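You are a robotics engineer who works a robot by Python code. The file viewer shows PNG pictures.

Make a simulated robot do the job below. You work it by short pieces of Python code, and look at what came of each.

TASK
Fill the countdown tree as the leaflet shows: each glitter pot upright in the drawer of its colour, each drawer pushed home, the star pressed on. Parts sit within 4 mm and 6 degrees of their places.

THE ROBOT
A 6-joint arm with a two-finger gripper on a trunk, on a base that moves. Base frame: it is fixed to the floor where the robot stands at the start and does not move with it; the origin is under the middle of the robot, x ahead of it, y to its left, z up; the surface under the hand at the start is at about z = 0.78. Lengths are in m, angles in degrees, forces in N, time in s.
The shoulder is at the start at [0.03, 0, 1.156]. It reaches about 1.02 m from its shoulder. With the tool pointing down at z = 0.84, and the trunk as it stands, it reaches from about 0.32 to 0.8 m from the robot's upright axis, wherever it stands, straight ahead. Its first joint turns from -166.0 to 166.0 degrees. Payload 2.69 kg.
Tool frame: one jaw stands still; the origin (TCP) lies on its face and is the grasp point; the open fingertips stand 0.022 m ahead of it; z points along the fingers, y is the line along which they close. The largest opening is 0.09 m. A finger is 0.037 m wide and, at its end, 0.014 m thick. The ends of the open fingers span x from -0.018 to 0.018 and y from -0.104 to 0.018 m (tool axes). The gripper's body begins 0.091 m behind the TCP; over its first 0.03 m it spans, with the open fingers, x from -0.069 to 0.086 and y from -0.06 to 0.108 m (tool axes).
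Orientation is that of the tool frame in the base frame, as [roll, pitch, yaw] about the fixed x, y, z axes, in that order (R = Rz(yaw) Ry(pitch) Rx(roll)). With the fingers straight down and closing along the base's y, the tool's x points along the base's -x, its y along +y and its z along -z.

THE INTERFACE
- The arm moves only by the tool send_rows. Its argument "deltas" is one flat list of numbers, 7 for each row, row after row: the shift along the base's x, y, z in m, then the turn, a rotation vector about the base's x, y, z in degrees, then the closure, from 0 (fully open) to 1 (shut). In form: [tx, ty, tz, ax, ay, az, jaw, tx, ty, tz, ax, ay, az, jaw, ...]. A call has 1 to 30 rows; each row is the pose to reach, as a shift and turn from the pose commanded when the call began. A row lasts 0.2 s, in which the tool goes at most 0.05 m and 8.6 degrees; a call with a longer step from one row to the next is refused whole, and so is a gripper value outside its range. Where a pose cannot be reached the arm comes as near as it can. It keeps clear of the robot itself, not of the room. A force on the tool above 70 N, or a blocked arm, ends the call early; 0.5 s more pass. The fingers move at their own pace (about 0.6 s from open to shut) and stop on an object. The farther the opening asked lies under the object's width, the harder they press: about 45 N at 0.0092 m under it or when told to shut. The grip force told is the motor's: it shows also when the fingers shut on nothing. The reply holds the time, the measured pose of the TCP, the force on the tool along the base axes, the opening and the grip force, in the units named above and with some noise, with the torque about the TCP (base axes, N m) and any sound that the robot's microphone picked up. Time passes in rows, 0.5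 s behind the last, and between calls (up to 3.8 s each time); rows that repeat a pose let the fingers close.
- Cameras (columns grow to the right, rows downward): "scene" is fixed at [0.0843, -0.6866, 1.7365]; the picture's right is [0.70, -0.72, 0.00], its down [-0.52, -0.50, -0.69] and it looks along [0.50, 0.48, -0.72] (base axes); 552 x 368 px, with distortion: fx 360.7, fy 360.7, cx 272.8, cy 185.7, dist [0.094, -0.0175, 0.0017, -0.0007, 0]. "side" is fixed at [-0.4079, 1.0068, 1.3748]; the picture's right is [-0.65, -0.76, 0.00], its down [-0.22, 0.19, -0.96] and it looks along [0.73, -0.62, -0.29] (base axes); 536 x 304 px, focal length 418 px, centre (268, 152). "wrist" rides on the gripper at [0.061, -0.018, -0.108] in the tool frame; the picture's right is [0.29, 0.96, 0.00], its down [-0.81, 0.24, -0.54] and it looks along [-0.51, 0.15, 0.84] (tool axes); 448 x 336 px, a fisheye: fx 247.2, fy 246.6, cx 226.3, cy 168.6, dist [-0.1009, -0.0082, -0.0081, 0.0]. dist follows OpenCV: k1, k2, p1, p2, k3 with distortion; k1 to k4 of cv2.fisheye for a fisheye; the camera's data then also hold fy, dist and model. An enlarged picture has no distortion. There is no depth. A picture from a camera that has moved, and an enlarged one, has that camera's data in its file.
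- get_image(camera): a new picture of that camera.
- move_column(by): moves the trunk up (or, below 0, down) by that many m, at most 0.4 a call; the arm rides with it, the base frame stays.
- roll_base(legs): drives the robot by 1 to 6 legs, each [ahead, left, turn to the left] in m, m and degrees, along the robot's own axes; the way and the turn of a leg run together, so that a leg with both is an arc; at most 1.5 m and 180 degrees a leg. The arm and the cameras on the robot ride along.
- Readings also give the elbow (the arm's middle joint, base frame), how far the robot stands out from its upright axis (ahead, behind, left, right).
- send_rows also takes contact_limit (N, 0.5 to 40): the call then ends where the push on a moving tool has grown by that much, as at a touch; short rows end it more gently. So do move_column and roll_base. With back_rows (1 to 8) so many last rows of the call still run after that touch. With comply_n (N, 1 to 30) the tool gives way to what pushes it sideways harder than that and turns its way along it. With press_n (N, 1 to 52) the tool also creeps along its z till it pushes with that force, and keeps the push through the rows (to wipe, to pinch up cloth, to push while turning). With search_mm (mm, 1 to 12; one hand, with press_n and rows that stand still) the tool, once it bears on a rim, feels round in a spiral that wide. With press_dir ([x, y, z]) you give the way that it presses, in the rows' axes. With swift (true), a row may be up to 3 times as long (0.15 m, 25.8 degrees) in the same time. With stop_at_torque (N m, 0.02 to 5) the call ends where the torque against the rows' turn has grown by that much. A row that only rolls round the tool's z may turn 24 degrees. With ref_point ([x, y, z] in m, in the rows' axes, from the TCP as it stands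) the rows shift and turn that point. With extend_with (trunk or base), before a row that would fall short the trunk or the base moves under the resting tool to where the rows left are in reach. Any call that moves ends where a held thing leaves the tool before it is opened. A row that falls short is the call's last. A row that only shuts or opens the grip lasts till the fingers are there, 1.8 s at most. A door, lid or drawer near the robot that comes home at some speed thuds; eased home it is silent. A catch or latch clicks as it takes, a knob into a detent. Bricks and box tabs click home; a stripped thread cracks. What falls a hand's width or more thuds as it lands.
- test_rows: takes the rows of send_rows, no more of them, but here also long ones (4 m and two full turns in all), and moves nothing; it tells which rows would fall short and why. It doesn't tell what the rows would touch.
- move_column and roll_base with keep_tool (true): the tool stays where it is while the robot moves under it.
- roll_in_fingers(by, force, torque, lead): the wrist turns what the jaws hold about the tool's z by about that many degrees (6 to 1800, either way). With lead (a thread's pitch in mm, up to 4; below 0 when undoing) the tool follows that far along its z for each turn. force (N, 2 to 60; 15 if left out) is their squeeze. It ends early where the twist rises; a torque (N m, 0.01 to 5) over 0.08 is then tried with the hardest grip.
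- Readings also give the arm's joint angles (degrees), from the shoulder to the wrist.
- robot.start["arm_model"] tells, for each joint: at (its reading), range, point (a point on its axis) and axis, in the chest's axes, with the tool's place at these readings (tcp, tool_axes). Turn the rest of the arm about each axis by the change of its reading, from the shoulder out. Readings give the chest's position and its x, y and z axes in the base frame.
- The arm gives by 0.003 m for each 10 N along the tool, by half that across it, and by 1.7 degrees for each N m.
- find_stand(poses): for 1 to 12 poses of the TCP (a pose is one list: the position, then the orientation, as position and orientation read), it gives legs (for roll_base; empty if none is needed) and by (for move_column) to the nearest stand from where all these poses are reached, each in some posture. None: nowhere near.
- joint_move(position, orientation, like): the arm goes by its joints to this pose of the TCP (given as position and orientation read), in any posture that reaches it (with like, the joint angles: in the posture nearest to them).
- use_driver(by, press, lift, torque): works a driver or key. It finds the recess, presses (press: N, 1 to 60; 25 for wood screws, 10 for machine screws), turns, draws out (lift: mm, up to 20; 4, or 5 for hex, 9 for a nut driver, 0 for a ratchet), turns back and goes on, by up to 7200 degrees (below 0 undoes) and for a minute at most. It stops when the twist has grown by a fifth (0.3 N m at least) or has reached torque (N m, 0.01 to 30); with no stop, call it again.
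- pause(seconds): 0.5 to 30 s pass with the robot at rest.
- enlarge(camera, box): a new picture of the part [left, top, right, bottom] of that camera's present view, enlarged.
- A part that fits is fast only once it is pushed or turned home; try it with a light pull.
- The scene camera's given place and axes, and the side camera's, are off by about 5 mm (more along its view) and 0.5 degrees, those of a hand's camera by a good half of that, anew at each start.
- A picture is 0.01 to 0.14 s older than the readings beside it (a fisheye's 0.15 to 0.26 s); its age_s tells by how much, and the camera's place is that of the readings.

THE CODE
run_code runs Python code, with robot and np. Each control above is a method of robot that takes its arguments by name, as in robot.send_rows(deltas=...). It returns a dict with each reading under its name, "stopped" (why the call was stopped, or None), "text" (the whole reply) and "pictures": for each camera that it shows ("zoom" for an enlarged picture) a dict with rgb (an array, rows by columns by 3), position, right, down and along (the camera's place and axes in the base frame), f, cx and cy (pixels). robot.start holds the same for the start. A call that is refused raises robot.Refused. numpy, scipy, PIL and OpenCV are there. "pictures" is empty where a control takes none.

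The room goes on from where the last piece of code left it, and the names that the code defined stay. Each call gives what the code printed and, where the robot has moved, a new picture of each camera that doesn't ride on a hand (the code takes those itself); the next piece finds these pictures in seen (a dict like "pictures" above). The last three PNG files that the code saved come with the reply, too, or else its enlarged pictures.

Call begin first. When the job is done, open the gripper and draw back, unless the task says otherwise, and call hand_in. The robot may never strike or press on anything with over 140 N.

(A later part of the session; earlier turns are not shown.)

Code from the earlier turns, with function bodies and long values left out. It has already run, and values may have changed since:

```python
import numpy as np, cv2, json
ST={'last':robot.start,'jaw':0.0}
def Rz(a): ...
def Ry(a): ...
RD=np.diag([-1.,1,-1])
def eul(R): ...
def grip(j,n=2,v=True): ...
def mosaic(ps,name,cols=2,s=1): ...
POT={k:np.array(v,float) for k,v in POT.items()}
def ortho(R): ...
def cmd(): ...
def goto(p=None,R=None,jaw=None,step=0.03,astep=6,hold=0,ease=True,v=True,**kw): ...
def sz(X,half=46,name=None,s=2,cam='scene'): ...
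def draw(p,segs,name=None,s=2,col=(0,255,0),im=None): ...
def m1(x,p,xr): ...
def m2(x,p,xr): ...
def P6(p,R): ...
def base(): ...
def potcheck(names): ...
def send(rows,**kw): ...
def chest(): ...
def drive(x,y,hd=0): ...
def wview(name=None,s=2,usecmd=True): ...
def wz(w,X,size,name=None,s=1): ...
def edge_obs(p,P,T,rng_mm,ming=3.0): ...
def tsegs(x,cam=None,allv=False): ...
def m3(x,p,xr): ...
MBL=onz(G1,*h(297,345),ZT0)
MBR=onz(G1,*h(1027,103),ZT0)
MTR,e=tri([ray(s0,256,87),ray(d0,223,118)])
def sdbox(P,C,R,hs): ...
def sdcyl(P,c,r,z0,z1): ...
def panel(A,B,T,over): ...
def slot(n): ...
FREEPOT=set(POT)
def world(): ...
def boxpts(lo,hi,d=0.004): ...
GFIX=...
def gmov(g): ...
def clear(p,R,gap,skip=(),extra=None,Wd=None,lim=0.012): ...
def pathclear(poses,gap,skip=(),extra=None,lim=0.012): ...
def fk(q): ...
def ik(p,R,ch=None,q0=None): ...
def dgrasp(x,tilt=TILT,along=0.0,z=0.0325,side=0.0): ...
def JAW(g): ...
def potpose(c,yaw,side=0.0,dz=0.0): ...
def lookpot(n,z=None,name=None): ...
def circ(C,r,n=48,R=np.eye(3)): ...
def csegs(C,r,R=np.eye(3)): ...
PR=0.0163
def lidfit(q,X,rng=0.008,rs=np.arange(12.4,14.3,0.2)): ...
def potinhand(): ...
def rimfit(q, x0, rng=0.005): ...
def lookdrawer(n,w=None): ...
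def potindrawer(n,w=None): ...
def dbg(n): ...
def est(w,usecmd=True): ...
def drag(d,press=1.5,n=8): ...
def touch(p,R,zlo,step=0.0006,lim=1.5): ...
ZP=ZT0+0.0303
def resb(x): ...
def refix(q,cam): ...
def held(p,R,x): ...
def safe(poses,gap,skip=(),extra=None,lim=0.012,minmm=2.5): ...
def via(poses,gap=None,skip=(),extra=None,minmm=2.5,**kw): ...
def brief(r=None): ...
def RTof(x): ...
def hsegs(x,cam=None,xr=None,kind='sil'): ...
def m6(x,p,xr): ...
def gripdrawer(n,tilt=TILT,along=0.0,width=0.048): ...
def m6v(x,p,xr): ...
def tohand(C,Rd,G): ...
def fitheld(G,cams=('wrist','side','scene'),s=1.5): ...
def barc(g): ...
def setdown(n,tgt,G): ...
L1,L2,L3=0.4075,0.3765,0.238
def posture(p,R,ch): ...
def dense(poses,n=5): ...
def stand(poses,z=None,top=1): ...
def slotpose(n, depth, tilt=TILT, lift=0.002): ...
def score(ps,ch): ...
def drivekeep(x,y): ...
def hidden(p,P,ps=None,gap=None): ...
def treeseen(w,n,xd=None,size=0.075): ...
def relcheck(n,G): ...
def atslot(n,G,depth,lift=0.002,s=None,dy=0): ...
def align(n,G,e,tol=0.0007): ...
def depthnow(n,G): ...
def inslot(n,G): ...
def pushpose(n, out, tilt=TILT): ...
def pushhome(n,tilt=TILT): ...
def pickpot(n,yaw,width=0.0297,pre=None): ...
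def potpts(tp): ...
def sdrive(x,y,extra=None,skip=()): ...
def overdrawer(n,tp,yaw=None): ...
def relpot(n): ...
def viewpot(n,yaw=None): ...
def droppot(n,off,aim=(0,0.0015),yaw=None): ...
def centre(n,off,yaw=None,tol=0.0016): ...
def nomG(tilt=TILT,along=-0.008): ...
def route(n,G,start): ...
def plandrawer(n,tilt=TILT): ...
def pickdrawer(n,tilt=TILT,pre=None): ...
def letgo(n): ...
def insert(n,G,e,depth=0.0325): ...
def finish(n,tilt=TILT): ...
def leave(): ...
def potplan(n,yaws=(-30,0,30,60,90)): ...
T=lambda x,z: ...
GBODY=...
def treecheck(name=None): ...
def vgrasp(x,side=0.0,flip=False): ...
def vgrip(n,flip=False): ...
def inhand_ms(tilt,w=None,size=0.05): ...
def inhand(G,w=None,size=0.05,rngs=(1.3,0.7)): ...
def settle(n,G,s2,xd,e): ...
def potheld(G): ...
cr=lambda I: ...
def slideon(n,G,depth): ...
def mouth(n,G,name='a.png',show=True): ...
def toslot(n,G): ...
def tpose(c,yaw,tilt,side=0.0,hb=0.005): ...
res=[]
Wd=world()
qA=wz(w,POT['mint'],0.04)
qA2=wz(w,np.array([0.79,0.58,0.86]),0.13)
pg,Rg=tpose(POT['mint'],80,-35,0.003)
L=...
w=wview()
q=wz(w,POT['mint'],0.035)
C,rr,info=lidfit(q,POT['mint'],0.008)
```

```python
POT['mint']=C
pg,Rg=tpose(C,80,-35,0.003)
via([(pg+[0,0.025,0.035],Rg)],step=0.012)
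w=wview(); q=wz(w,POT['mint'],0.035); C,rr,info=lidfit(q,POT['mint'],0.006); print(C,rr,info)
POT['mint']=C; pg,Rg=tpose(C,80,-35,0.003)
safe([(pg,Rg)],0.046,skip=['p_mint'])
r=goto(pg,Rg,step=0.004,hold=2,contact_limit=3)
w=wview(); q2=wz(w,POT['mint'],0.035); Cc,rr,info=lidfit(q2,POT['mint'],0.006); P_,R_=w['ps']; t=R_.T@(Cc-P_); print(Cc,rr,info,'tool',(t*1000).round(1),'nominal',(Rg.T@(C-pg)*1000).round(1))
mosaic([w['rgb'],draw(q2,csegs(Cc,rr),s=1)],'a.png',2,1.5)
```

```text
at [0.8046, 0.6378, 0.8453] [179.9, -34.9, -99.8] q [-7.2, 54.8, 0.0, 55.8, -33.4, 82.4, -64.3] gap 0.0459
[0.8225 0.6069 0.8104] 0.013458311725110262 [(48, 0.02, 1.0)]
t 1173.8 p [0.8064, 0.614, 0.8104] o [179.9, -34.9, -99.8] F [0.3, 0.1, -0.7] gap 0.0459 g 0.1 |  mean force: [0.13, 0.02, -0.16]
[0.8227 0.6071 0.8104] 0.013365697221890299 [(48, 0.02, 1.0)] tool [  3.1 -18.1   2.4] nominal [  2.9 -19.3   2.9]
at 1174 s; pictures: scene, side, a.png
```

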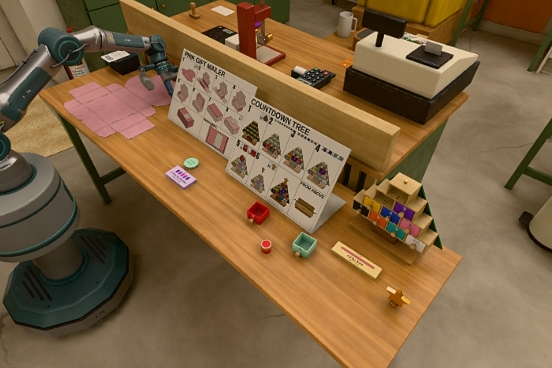

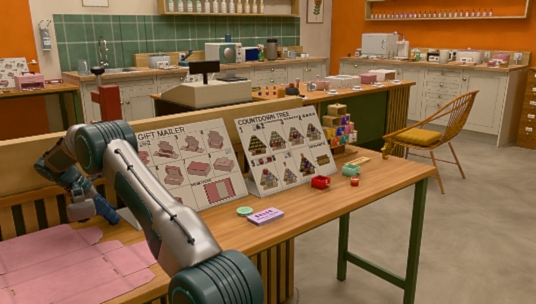

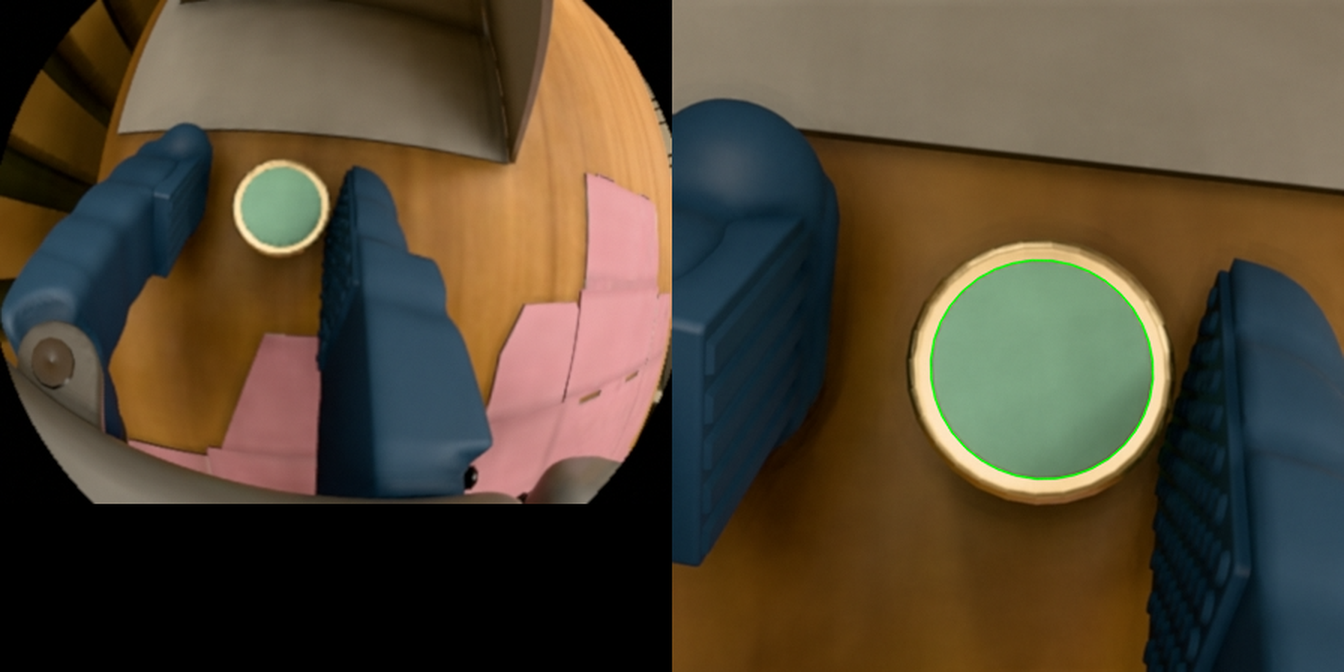

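```python
d=Rg@np.array([0,t[1]+PR+0.0004,0]); goto(cmd()[0]+d,Rg,step=0.001,hold=1,v=False)
grip(JAW(0.037),v=False); grip(JAW(0.028),n=3)
pg=cmd()[0].copy()
FREEPOT.discard('mint')
goto(pg+[0,0.004,0.015],step=0.004,hold=1,v=False)
w=wview(); P_,R_=w['ps']; X=P_+R_@np.array([t[0],-PR,t[2]]); q2=wz(w,X,0.035); Cc,rr,info=lidfit(q2,X,0.006); t2=R_.T@(Cc-P_); print(rr,info,(t2*1000).round(1))
mosaic([w['rgb'],draw(q2,csegs(Cc,rr),s=1)],'a.png',2,1.5)
```

```text
t 1176.5 p [0.8065, 0.6123, 0.8108] o [-179.6, -35.2, -100.6] F [-0.5, 0.0, -0.6] gap 0.0314 g 14.6 |  mean force: [0.06, 0.13, -0.01]
0.013368063365171724 [(48, 0.02, 1.0)] [  2.5 -15.6   1.9]
at 1178 s; pictures: scene, side, a.png
```

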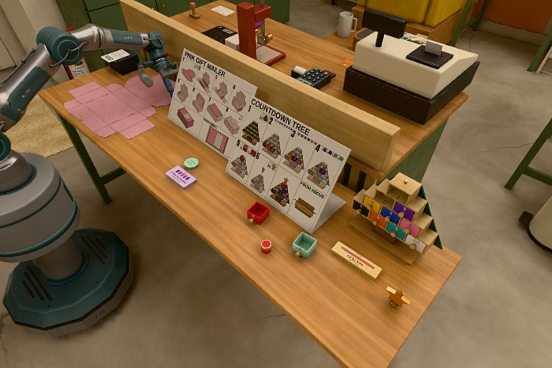

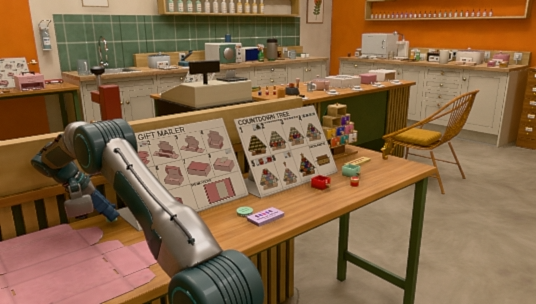

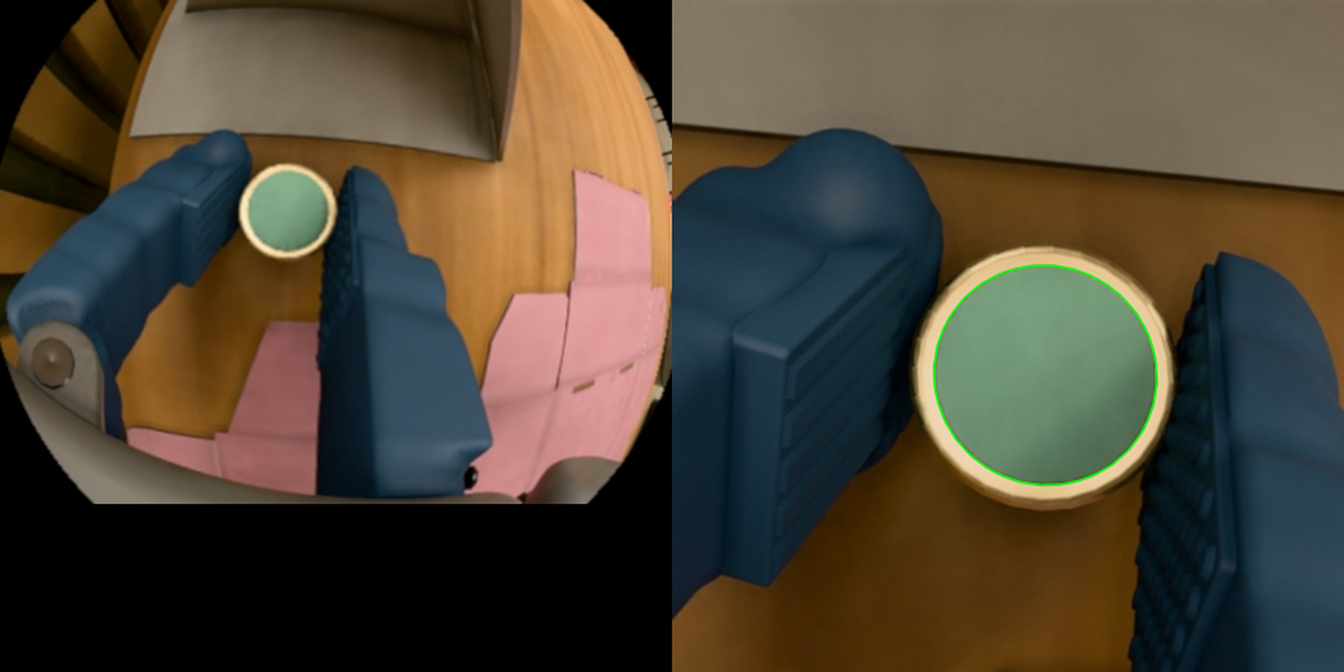

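```python
tt=np.linspace(0,2*np.pi,17)[:-1]
ex=np.array([t2+Rg.T@np.array([PR*np.cos(a),PR*np.sin(a),-z]) for a in tt for z in (0,.015,.0303)])
tgtp=np.array([0.60,0.46,ZP]); pd=tgtp-Rg@t2
L=[(pg+[-0.005,0.05,0.06],Rg),(np.array([0.66,0.66,0.875]),Rg),(np.array([0.60,0.60,0.875]),Rg),(pd+[0,0,0.06],Rg),(pd+[0,0,0.008],Rg)]
print(pathclear([cmd()]+L,0.032,extra=ex,lim=0.04)); print([np.round(posture(p,R,chest()[0])) for p,R in L])
via(L,extra=ex,step=0.02)
r=goto(pd+[0,0,-0.003],Rg,step=0.0006,ease=False,contact_limit=2)
print(cmd()[0]-pd)
```

```text
{'fix:table': 11.2, 'mov:table': 15.8, 'body:mailerleaf': 30.0, 'held:table': 8.0}
[array([ 42.,  91., -33.]), array([ 81.,  77., -33.]), array([ 95.,  70., -36.]), array([ 97.,  61., -41.]), array([ 99.,  56., -44.])]
clear {'fix:table': 11.2, 'held:table': 8.0}
at [0.5866, 0.4665, 0.8168] [179.8, -35.0, -100.2] q [9.2, 28.8, 0.0, 110.7, -46.7, 51.9, -55.3] gap 0.0314
t 1192.2 p [0.5867, 0.4672, 0.8113] o [179.8, -35.0, -100.2] F [-0.1, -0.5, 1.3] gap 0.0314 g 14.9 | stopped in row 15: the force on the tool changed by as much as was ask
[0.0015 0.0014 0.0008]
at 1192 s; pictures: scene, side
```

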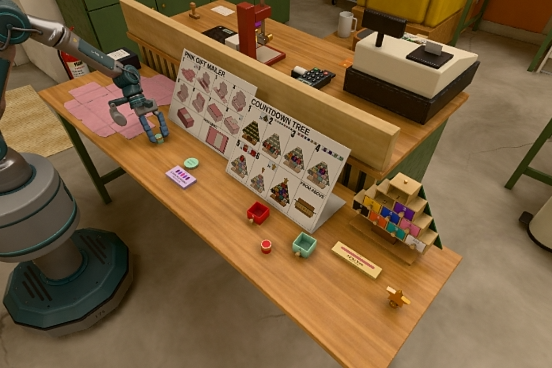

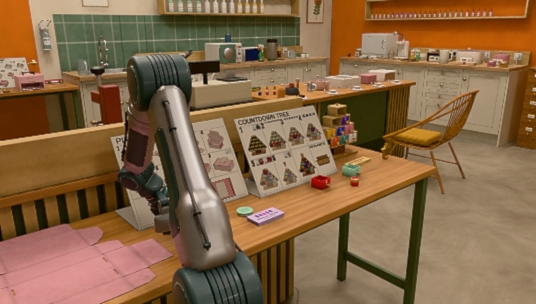

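```python
grip(JAW(0.046),n=2)
p,R=cmd(); POT['mint']=np.r_[(p+R@t2)[:2],ZP]; FREEPOT.add('mint')
s=R[:,1]*0.003
goto(p+s,R,step=0.003,v=False); goto(p+s+[0,0.01,0.05],R,step=0.01,hold=1,v=False)
via([(np.array([0.58,0.48,0.92]),Rg),(np.array([0.58,0.48,0.93]),RD)],gap=0.046)
potplan('mint',yaws=(0,))
print(posture(*potpose(POT['mint'],0,0.003),chest()[0]))
tp,ims=pickpot('mint',0,width=0.028); goto(np.r_[cmd()[0][:2],0.885],step=0.015)
mosaic(ims,'a.png',2,1)
```

```text
t 1192.9 p [0.585, 0.4659, 0.8102] o [179.7, -35.1, -100.2] F [0.1, -0.6, -0.3] gap 0.0465 g 1.3 |  mean force: [0.08, 0.1, 0.49]
at [0.5794, 0.4775, 0.93] [-179.8, -0.2, 179.9] q [23.3, 17.3, 0.0, 100.9, -0.3, 61.7, -23.0] gap 0.0465
0 {}
(np.float64(92.75596050251359), np.float64(53.44621601239908), np.float64(0.0))
at [0.5999, 0.4821, 0.8564] [-179.7, -0.2, 180.0] q [22.2, 24.3, 0.0, 102.7, -0.4, 52.9, -21.8] gap 0.0465
lid [-0.1 -0.5  0. ] 13.43 [(48, 0.02, 1.0)]
before closing [ -0.3 -20.6   2.9] 13.38
t 1210.4 p [0.602, 0.4768, 0.8126] o [-179.9, 0.4, 179.9] F [-0.3, -0.1, 0.2] gap 0.0314 g 13.7 |  mean force: [0.03, 0.05, -0.02]
pot in tool [ -0.2 -15.7   2.5] 13.45 [(48, 0.03, 1.0)]
t 1213.5 p [0.601, 0.477, 0.8836] o [180.0, 0.2, -180.0] F [-0.1, -0.4, -0.9] gap 0.0314 g 13.1 |
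at 1214 s; pictures: scene, side, a.png
```

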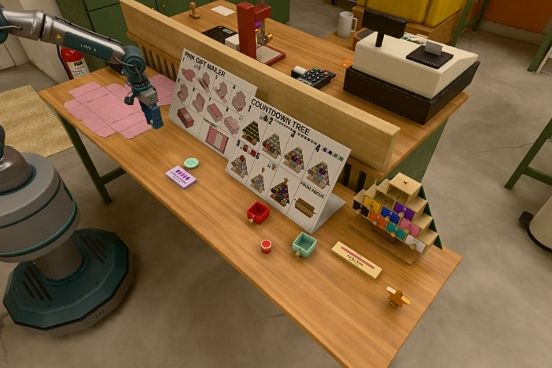

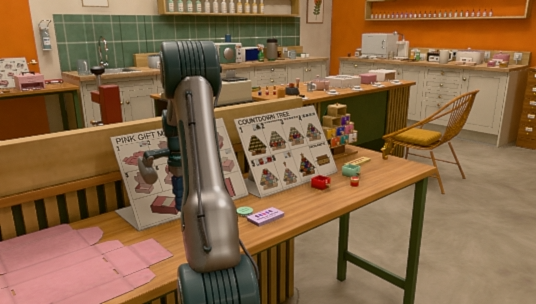

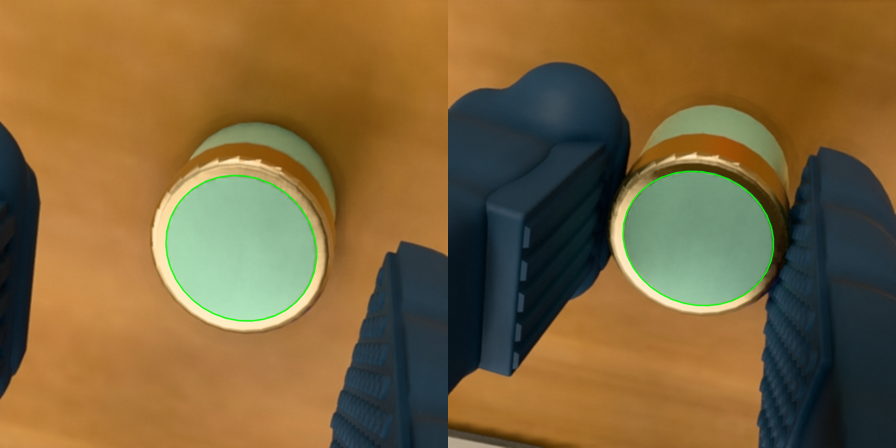

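```python
n='mint'
sdrive(0.03,-0.14,potpts(tp))
tp,x1,off,im=overdrawer(n,tp)
print(tp,x1,off)
mosaic([im],'a.png',1,1.3)
```

```text
chest [ 0.0273 -0.1455  0.9378] tcp [0.5437, -0.3534, 0.8841] [-180.0, 0.2, 179.5]
at [0.6146, -0.2901, 0.8853] [179.8, 0.2, -172.2] q [14.3, 28.6, 0.0, 90.9, 0.4, 60.2, -22.7] gap 0.0314
at [0.6123, -0.2909, 0.8637] [179.8, -0.3, -172.2] q [14.2, 29.8, 0.0, 92.3, 0.0, 57.9, -22.4] gap 0.0314
pot in tool [  0.8 -15.4   2.5] 13.23 drawer d [-0.6  0.1  0.3] [(45, 0.07, 0.51)] pot over drawer [-0.8 -0.1]
[ 0.0008 -0.0154  0.0025] [ 0.6144 -0.3059  7.9967] [-0.0008 -0.0001]
at 1222 s; pictures: scene, side, a.png
```

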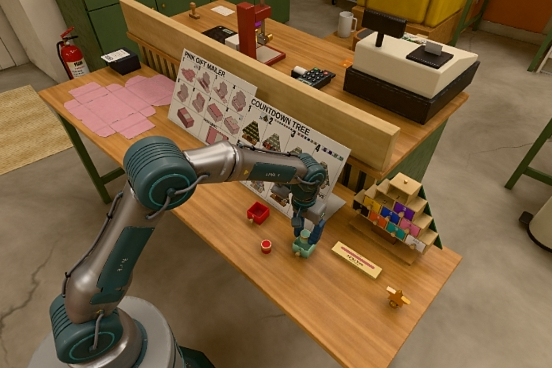

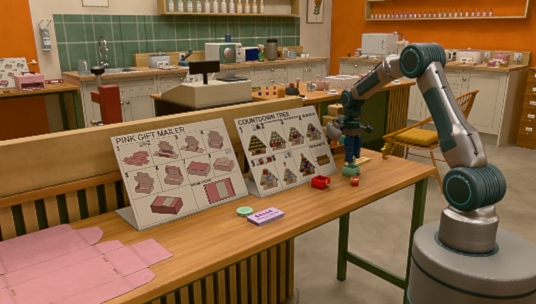

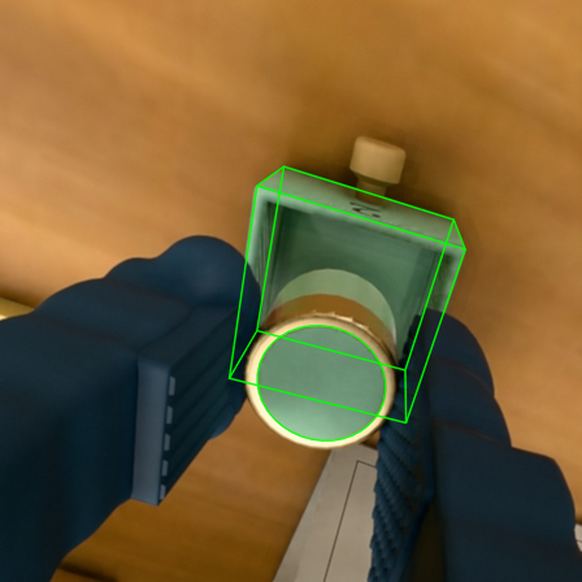

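```python
off,ims=droppot(n,off,aim=(0,0.001)); off,ims2=centre(n,off); st=plandrawer(n)
mosaic((list(ims)+list(ims2))[-4:],'a.png',2,1)
```

```text
pot in tool [  0.8 -15.5   2.5] 13.2 drawer d [-0.3  0.3  0.9] [(44, 0.06, 0.48)] pot over drawer [0.1 2.8]
pot in tool [  0.8 -15.4   2.5] 13.2 drawer d [-0.   0.3  0.1] [(42, 0.07, 0.45)] pot over drawer [-0.7  0.2]
t 1226.7 p [0.6132, -0.2902, 0.8413] o [-179.7, 0.0, -172.2] F [0.1, -0.1, 0.9] gap 0.0373 g 0.1 |  mean force: [0.11, -0.36, -0.07]
at [0.6413, -0.2821, 0.8859] [-179.7, 0.0, -172.2] q [12.6, 31.7, 0.0, 85.5, -0.3, 62.6, -20.7] gap 0.06
mint drawer [ 0.6139 -0.3039  8.3784] [-1.1  1.8  0.5] [(82, 0.08, 0.67)] pot offset mm [-2.1  1.5] 13.44 [(48, 0.03, 1.0)]
moved in the fall [-1.4  1.2]
at [0.6129, -0.3096, 0.8649] [-179.8, 0.0, -172.0] q [15.9, 30.4, 0.0, 91.2, -0.2, 58.2, -24.4] gap 0.0082
t 1236.0 p [0.613, -0.3081, 0.8363] o [-179.8, 0.0, -172.0] F [-0.4, 0.1, 1.2] gap 0.0082 g 0.1 | stopped in row 14: the force on the tool changed by as much as was ask
note: read-cmd [-1.1 -0.8 -0.9]
t 1238.2 p [0.6143, -0.3101, 0.8354] o [-179.8, 0.0, -172.0] F [-0.2, 0.0, 3.5] gap 0.0082 g 0.1 | 
at [0.6419, -0.2809, 0.8847] [179.8, 0.2, -171.3] q [12.7, 31.7, 0.0, 85.5, 0.3, 62.5, -21.8] gap 0.0605
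mint drawer [ 0.6148 -0.3044  8.3841] [ 0.9 -0.5  0. ] [(83, 0.11, 0.67)] pot offset mm [-0.3  0.1] 13.5 [(48, 0.03, 1.0)]
grasp clear {} route {'held:tree': 12.0} end {'fix:tree': 3.4, 'mov:k_purple': 5.4, 'mov:tree': 5.2} push {}
here 20.2 best [[0.04, -0.12, 21.0, 55.0, 112.0, 22.0], [0.0, -0.56, 21.7, 56.0, 99.0, 22.0]]
at 1243 s; pictures: scene, side, a.png
```

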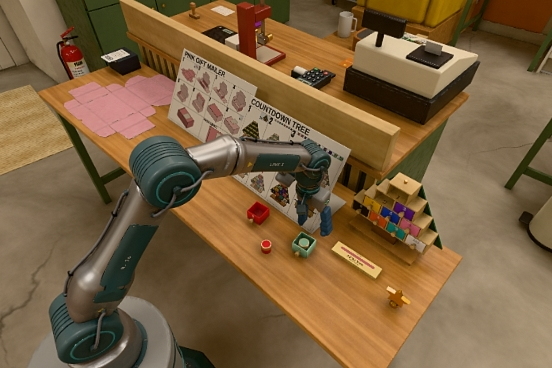

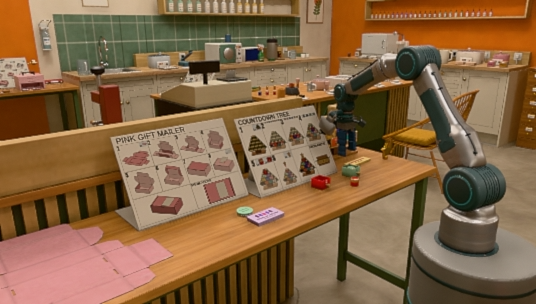

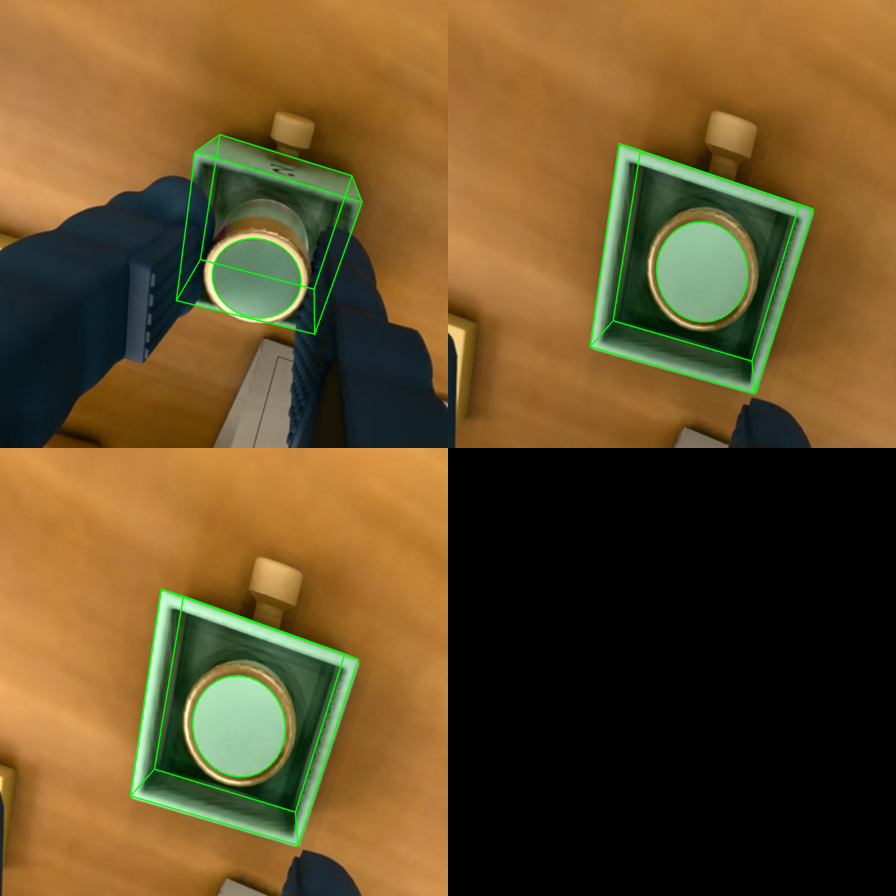

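```python
goto(np.r_[cmd()[0][:2]+[-0.04,0],0.94]); sdrive(0.04,-0.16)
G,ims=pickdrawer(n); G2,s2,xd,e=toslot(n,G); G,e=settle(n,G2,s2,xd,e); potheld(G)
```

```text
t 1244.6 p [0.6021, -0.2801, 0.9409] o [179.8, 0.3, -171.3] F [0.5, -0.6, 0.2] gap 0.0605 g 0.1 | 
chest [ 0.04  -0.159  0.937] tcp [0.6146, -0.289, 0.9407] [179.8, 0.2, -170.9]
at [0.5761, -0.2807, 0.8571] [-179.8, 29.9, -171.6] q [19.6, 14.0, 0.0, 124.8, 44.4, 19.3, -67.4] gap 0.0646
mint drawer [ 0.6144 -0.3037  8.0452] [-0.4  0.8 -0.3] [(80, 0.18, 0.94)] pot offset mm [ 0.2 -0.2] 13.64 [(48, 0.03, 1.0)]
clear {'fix:d_mint': 4.8}
at [0.5767, -0.2782, 0.8419] [-179.8, 29.9, -171.6] q [19.3, 15.7, 0.0, 125.5, 49.4, 17.6, -72.5] gap 0.0646
t 1256.0 p [0.576, -0.2804, 0.8118] o [179.7, 30.1, -172.2] F [-0.3, 0.3, 0.6] gap 0.053 g 25.9 |  mean force: [0.0, 0.07, -0.06]
in hand: shift [0.3 0.4 0.7] rpy [ 0.1 -0.2  8.1] bottom [ 0.6152 -0.3026  0.7923] [(85, 0.02, 0.7)]
clear {'held:tree': 12.0}
at [0.7337, -0.4025, 0.9628] [179.9, 29.7, 179.7] q [24.0, 29.3, 0.0, 82.0, 17.5, 42.3, -34.0] gap 0.053
in hand: shift [-1.2 -0.  -0.9] rpy [-0.1  2.  -0.2] bottom [ 0.7672 -0.4288  0.9302] [(85, 0.03, 0.71)]
in hand: shift [-0.1 -0.   0. ] rpy [ 0.2  0.1 -0.2] bottom [ 0.7768 -0.4292  0.9313] [(86, 0.04, 0.71)]
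slot seen [ 0.  -0.  -0.6] (135, 0.18) back-bottom rel. slot [-3.3 -0.5  2.2] front [-56.6  -0.4   2.3]
in hand: shift [ 0.1 -0.  -0. ] rpy [ 0.2  0.1 -0.1] bottom [ 0.7765 -0.4285  0.9308] [(87, 0.04, 0.72)]
slot seen [ 0.  -0.5 -0.2] (134, 0.1) back-bottom rel. slot [-3.7  0.6  1.2] front [-57.    0.7   1.3]
in hand: shift [ 0. -0. -0.] rpy [ 0.2  0.1 -0.1] bottom [ 0.7765 -0.4285  0.9308] [(86, 0.04, 0.72)]
pot in held drawer [ 1.4 -0.8] 13.47 [(45, 0.03, 0.92)]
at 1267 s; pictures: scene, side, a.png
```

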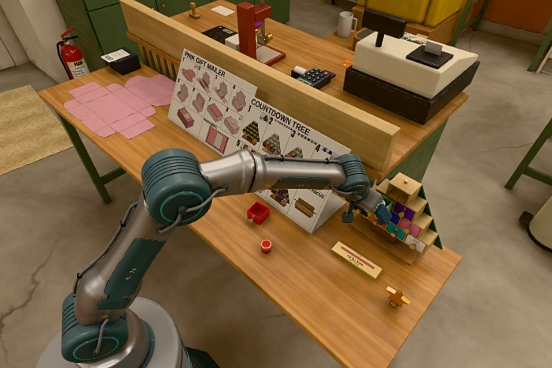

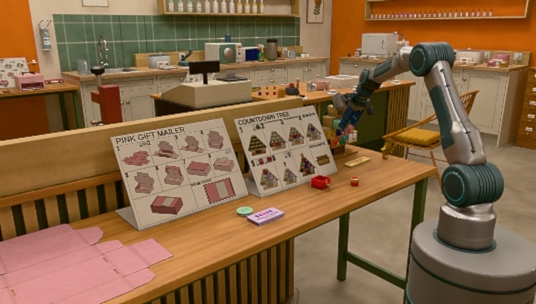

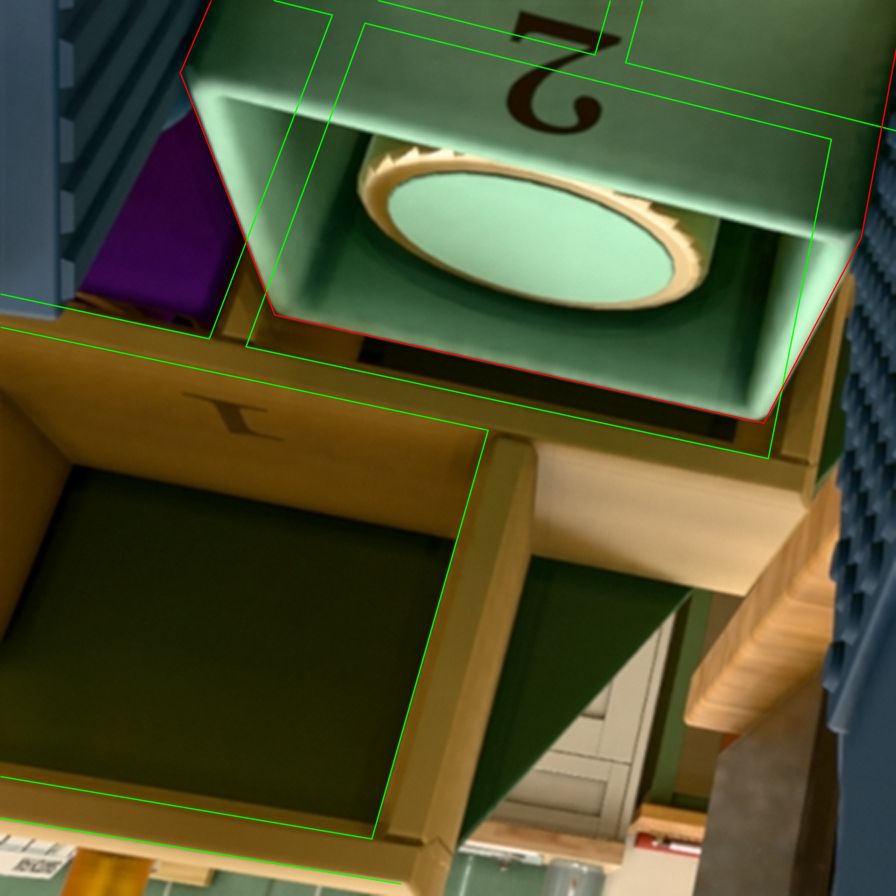

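```python
ok=insert(n,G,e)
print(ok)
if ok: finish(n)
```

```text
back-bottom by reading [33.4  0.2  1.5]
t 1274.2 p [0.7789, -0.4019, 0.9631] o [179.5, 31.8, 179.5] F [0.0, 0.2, -0.9] gap 0.053 g 25.9 |  mean force: [0.28, -0.11, -0.52]
True
t 1276.1 p [0.7778, -0.4016, 0.9617] o [179.5, 31.8, 179.5] F [-0.3, 0.1, 0.1] gap 0.06 g 0.1 |  mean force: [0.25, 0.09, 0.26]
t 1286.3 p [0.7641, -0.4336, 0.9562] o [-179.9, 30.2, 179.9] F [-0.5, 0.3, 0.5] gap 0.0116 g 0.2 | 
t 1289.9 p [0.7665, -0.4344, 0.9575] o [-179.9, 30.2, 179.9] F [-2.0, 0.4, -1.3] gap 0.0116 g 0.1 | stopped in row 15: the force on the tool changed by as much as was ask
past nominal home by mm [-0.6 -0.9  0.7] [-1.76, -0.24, -0.43]
at 1294 s; pictures: scene, side, a.png
```

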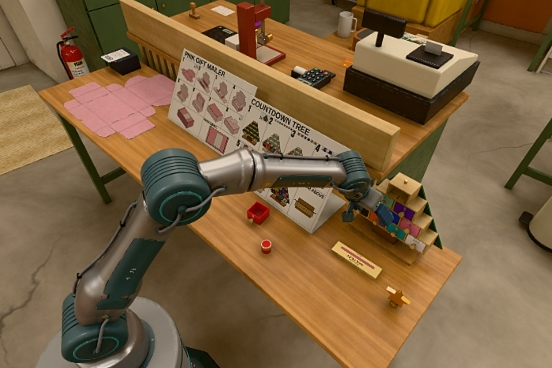

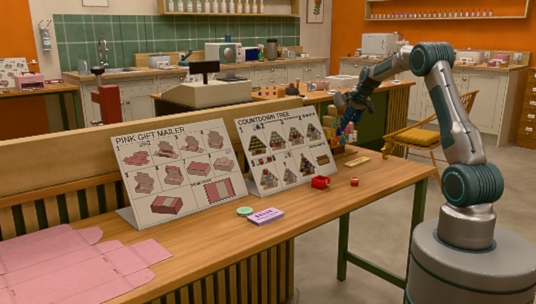

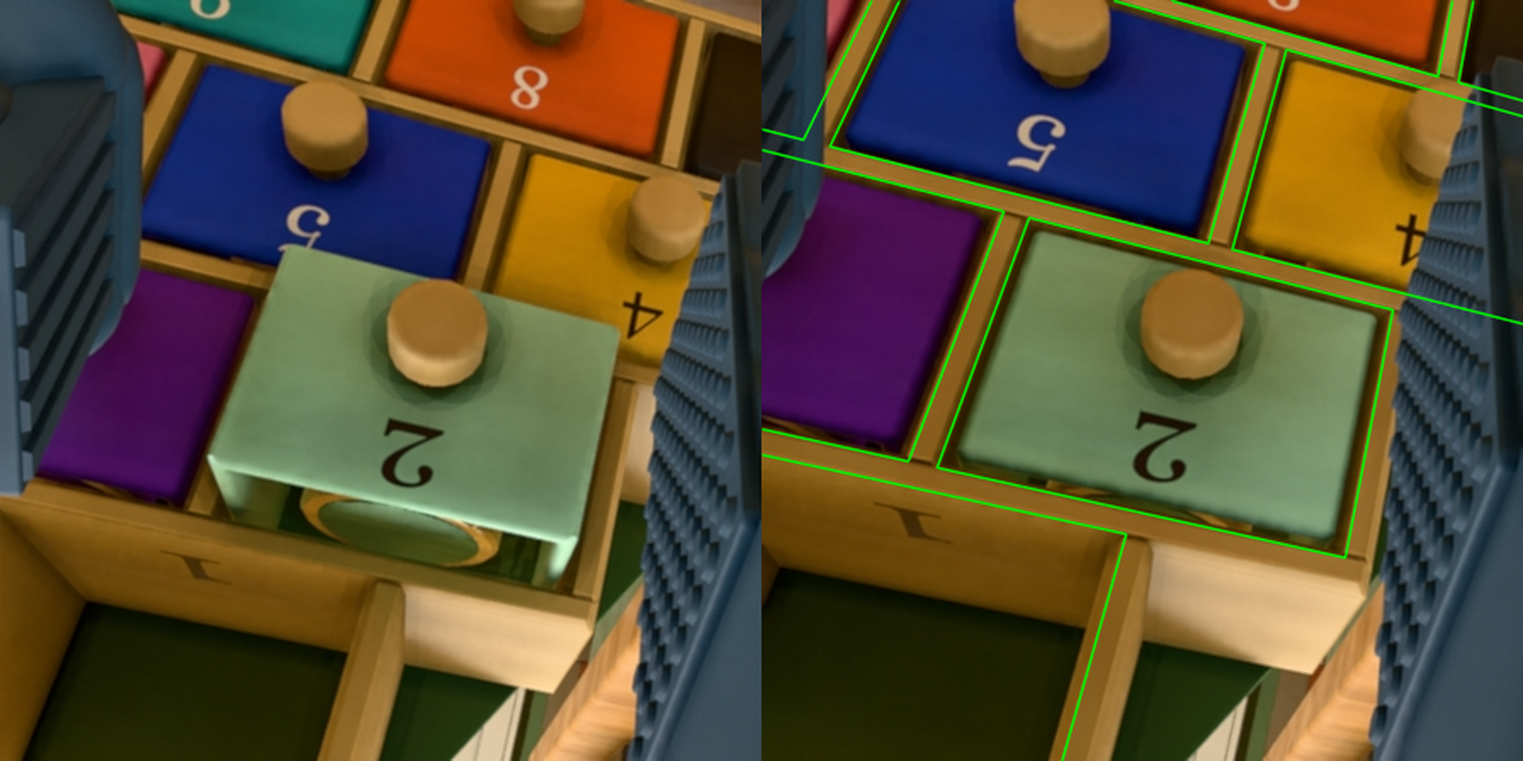

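```python
leave(); n='red'; potplan(n,(0,8))
print(posture(*potpose(POT[n],0,0.003),chest()[0]))
sdrive(0.0,-0.16)
tp,ims=pickpot(n,8,width=0.028); goto(np.r_[cmd()[0][:2],0.885],step=0.015)
tp,x1,off,im=overdrawer(n,tp)
mosaic(ims+[im],'a.png',3,1)
```

```text
at [0.5621, -0.404, 0.9691] [-179.9, -0.1, 179.7] q [26.4, 21.3, 0.0, 88.8, -0.2, 69.9, -26.1] gap 0.06
0 {}
8 {}
(np.float64(104.7144785702909), np.float64(48.41404056612971), np.float64(0.0))
chest [ 0.0001 -0.1608  0.9368] tcp [0.5211, -0.4055, 0.9694] [-179.9, -0.2, 179.6]
at [0.5275, -0.2044, 0.8595] [-180.0, 0.0, -171.8] q [5.1, 21.0, 0.0, 107.7, 0.0, 51.2, -13.3] gap 0.0463
lid [0.8 0.5 0. ] 13.5 [(48, 0.02, 1.0)]
before closing [  0.2 -17.5   1.6] 13.43
t 1309.6 p [0.5296, -0.2063, 0.812] o [179.9, -0.1, -171.8] F [-0.1, 0.0, 0.4] gap 0.0313 g 15.9 |  mean force: [-0.12, -0.06, 0.0]
pot in tool [ -0.4 -15.6   2.5] 13.6 [(48, 0.03, 1.0)]
t 1312.7 p [0.5289, -0.2078, 0.8853] o [179.9, -0.1, -171.8] F [-0.1, 0.7, -0.2] gap 0.0313 g 15.9 | 
at [0.6022, -0.0965, 0.8848] [179.8, 0.0, -172.3] q [-6.2, 28.7, 0.0, 90.8, 0.2, 60.4, -1.5] gap 0.0313
at [0.6025, -0.0973, 0.863] [179.9, 0.0, -172.3] q [-6.2, 30.1, 0.0, 92.1, 0.2, 57.6, -1.6] gap 0.0313
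pot in tool [ -0.4 -15.6   2.5] 13.57 drawer d [-0.1  0.1 -0.5] [(44, 0.09, 0.45)] pot over drawer [0.1 0.1]
at 1317 s; pictures: scene, side, a.png
```

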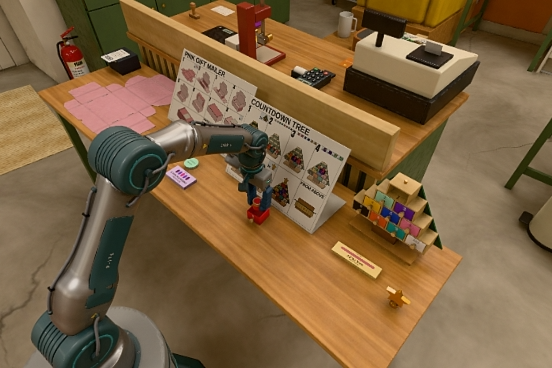

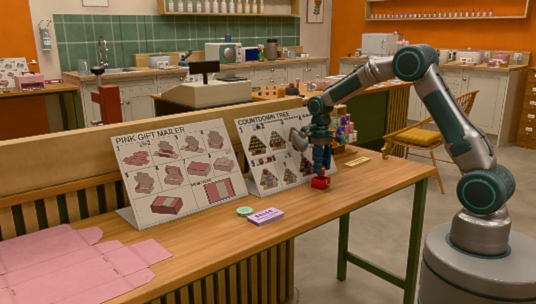

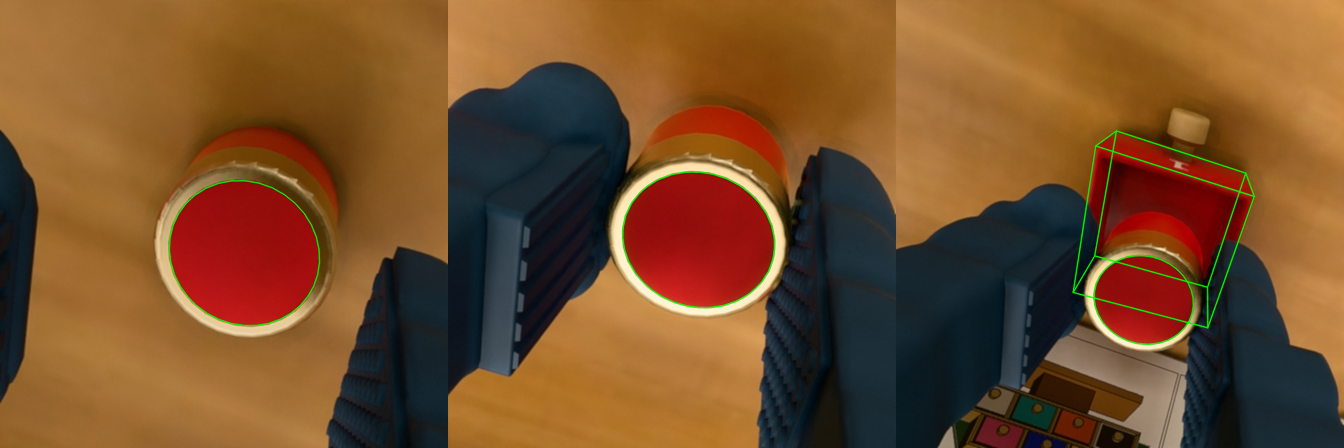

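```python
off,ims=droppot(n,off,aim=(0,0.001)); off,ims2=centre(n,off); st=plandrawer(n)
mosaic((list(ims)+list(ims2))[-3:],'a.png',3,1)
```

```text
pot in tool [ -0.4 -15.6   2.5] 13.56 drawer d [ 0.   0.  -0.2] [(42, 0.08, 0.43)] pot over drawer [-0.8  1.1]
pot in tool [ -0.4 -15.6   2.5] 13.55 drawer d [0.3 0.4 0.1] [(41, 0.09, 0.4)] pot over drawer [-0.   0.7]
t 1321.3 p [0.6029, -0.0948, 0.8405] o [-179.7, 0.0, -172.2] F [-0.3, -0.3, 0.9] gap 0.0371 g 0.0 |  mean force: [0.1, -0.15, -0.14]
at [0.6319, -0.0885, 0.8851] [-179.7, 0.1, -172.2] q [-6.8, 32.8, 0.0, 83.7, -0.3, 63.3, -0.7] gap 0.0605
red drawer [ 0.6043 -0.1127  7.5854] [-1.  -0.4 -0.3] [(55, 0.12, 0.5)] pot offset mm [ 0.1 -1.4] 13.56 [(48, 0.03, 1.0)]
moved in the fall [ 0.2 -2.1]
grasp clear {} route {'held:tree': 12.0} end {'fix:tree': 3.4, 'mov:tree': 9.1} push {}
here 6.9 best [[0.04, -0.44, 26.8, 67.0, 100.0, 27.0], [0.08, -0.44, 26.4, 76.0, 106.0, 26.0]]
at 1324 s; pictures: scene, side, a.png
```

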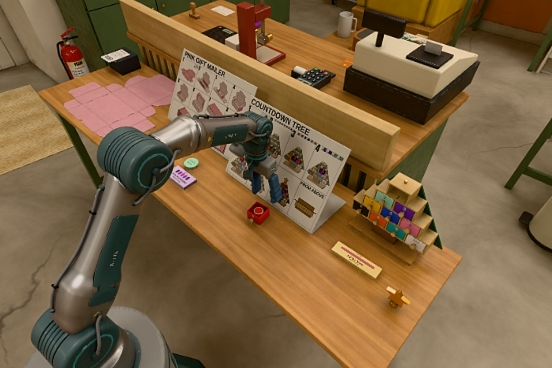

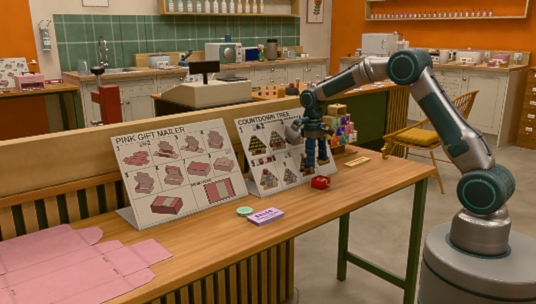

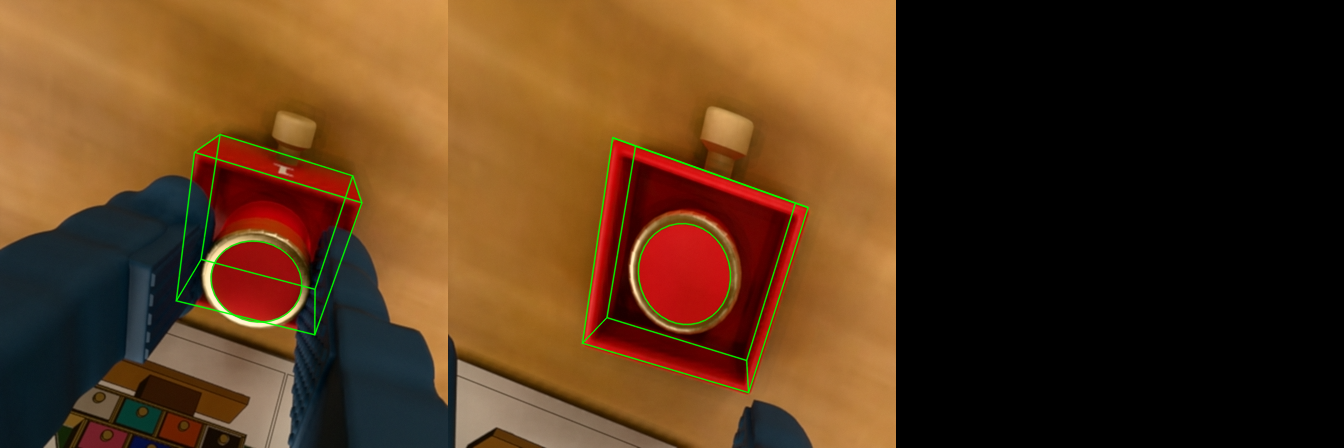

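```python
goto(np.r_[0.56,-0.09,0.94]); sdrive(0.04,-0.44)
G,ims=pickdrawer(n); G2,s2,xd,e=toslot(n,G); G,e=settle(n,G2,s2,xd,e); potheld(G)
```

```text
t 1325.4 p [0.5595, -0.0892, 0.9402] o [-179.7, 0.2, -172.2] F [-0.6, 1.0, -0.2] gap 0.0605 g 0.2 | 
chest [ 0.0389 -0.4344  0.9371] tcp [0.5984, -0.3635, 0.9409] [-179.7, 0.2, -172.2]
at [0.5655, -0.0892, 0.8565] [-179.9, 29.8, -172.4] q [-40.8, 24.1, 0.0, 109.0, -38.2, 26.3, 64.9] gap 0.0643
red drawer [ 0.6045 -0.1126  7.3137] [ 0.2  0.1 -0.3] [(80, 0.14, 0.93)] pot offset mm [ 0.6 -1.9] 13.53 [(48, 0.02, 1.0)]
clear {'fix:d_red': 4.8}
at [0.5665, -0.0881, 0.8421] [-179.9, 29.8, -172.4] q [-40.9, 25.4, 0.0, 109.4, -40.6, 25.0, 67.5] gap 0.0643
t 1339.6 p [0.5669, -0.0908, 0.8123] o [179.9, 30.1, -173.0] F [-0.7, 0.3, -0.7] gap 0.0531 g 25.7 |  mean force: [-0.03, -0.06, 0.46]
in hand: shift [0.2 0.5 0.1] rpy [ 0.1 -0.3  7.5] bottom [ 0.6043 -0.1124  0.7922] [(87, 0.05, 0.72)]
clear {'held:tree': 12.0}
t 1343.5 p [0.5671, -0.0883, 0.9266] o [179.9, 30.0, -173.0] F [-1.0, -0.6, -0.6] gap 0.0471 g 0.0 | stopped in row 9: the held thing left the tool; the commanded pose is 
Traceback (most recent call last):
  File "code116", line 2, in <module>
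    G,ims=pickdrawer(n); G2,s2,xd,e=toslot(n,G); G,e=settle(n,G2,s2,xd,e); potheld(G)
                                    ~~~~~~^^^^^
  File "code93", line 5, in toslot
    via(route(n,G,cmd()),skip=['d_'+n],extra=DRP@G[1].T+G[0],step=0.02,astep=4)
    ~~~^^^^^^^^^^^^^^^^^^^^^^^^^^^^^^^^^^^^^^^^^^^^^^^^^^^^^^^^^^^^^^^^^^^^^^^^
  File "code36", line 11, in via
    if r['stopped']: raise RuntimeError('stopped')
                     ^^^^^^^^^^^^^^^^^^^^^^^^^^^^^
RuntimeError: stopped
at 1343 s; pictures: scene, side, 1471_zoom.png, 1479_zoom.png
```

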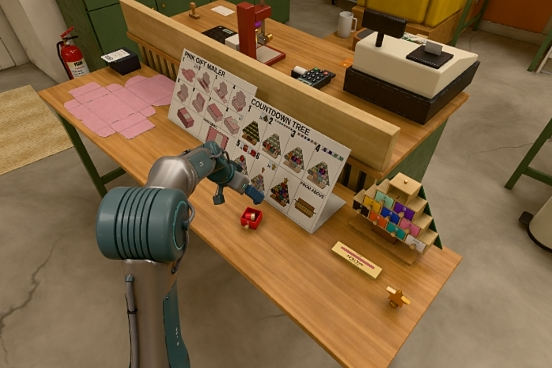

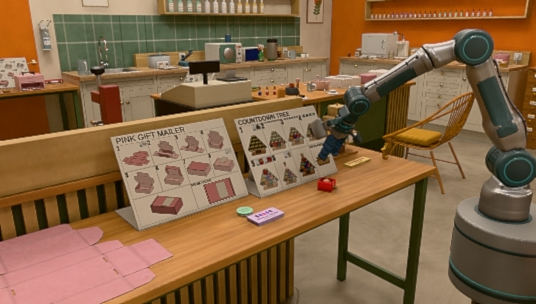

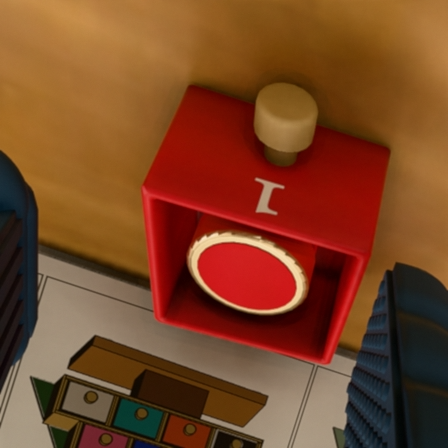

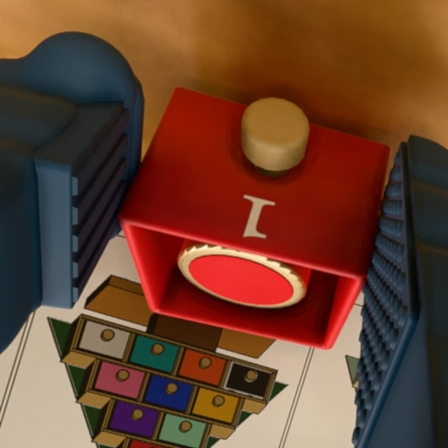

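```python
print(ST['last']['text'])
w=wview()
q1=sz(np.array([0.57,-0.12,0.80]),25,s=1); q2=sz(np.array([0.57,-0.12,0.80]),25,s=1,cam='side')
q3=wz(w,np.array([0.57,-0.12,0.80]),0.06)
mosaic([q1['rgb'],q2['rgb'],w['rgb'],q3['rgb']],'a.png',2,1.2)
```

```text
clock: 1343.5
position: [0.5671, -0.0883, 0.9266]
orientation: [179.9, 30.0, -173.0]
force: [-1.0, -0.6, -0.6]
moment: [0.0, -0.02, -0.03]
finger_gap: 0.0471
grasp_force: 0.0
joint angles: [-40.7, 18.9, 0.0, 104.5, -29.4, 34.3, 55.0]
elbow: [0.1931, -0.3271, 1.3079]
joints allow a turn about the tool's z of: [110.0, -220.0]
trunk travel left (down, up): [-0.006, 0.534]
robot x, y, heading: [0.0348, -0.438, 0.1]
stands out: [0.564, 0.27, 0.454, 0.27]
chest position: [0.0378, -0.4329, 0.9379]
chest axes: [[1.0, 0.0009, -0.0023], [-0.0009, 1.0, -0.0015], [0.0023, 0.0015, 1.0]]
stopped in row 9: the held thing left the tool; the commanded pose is now the measured one
at 1343 s; pictures: a.png
```

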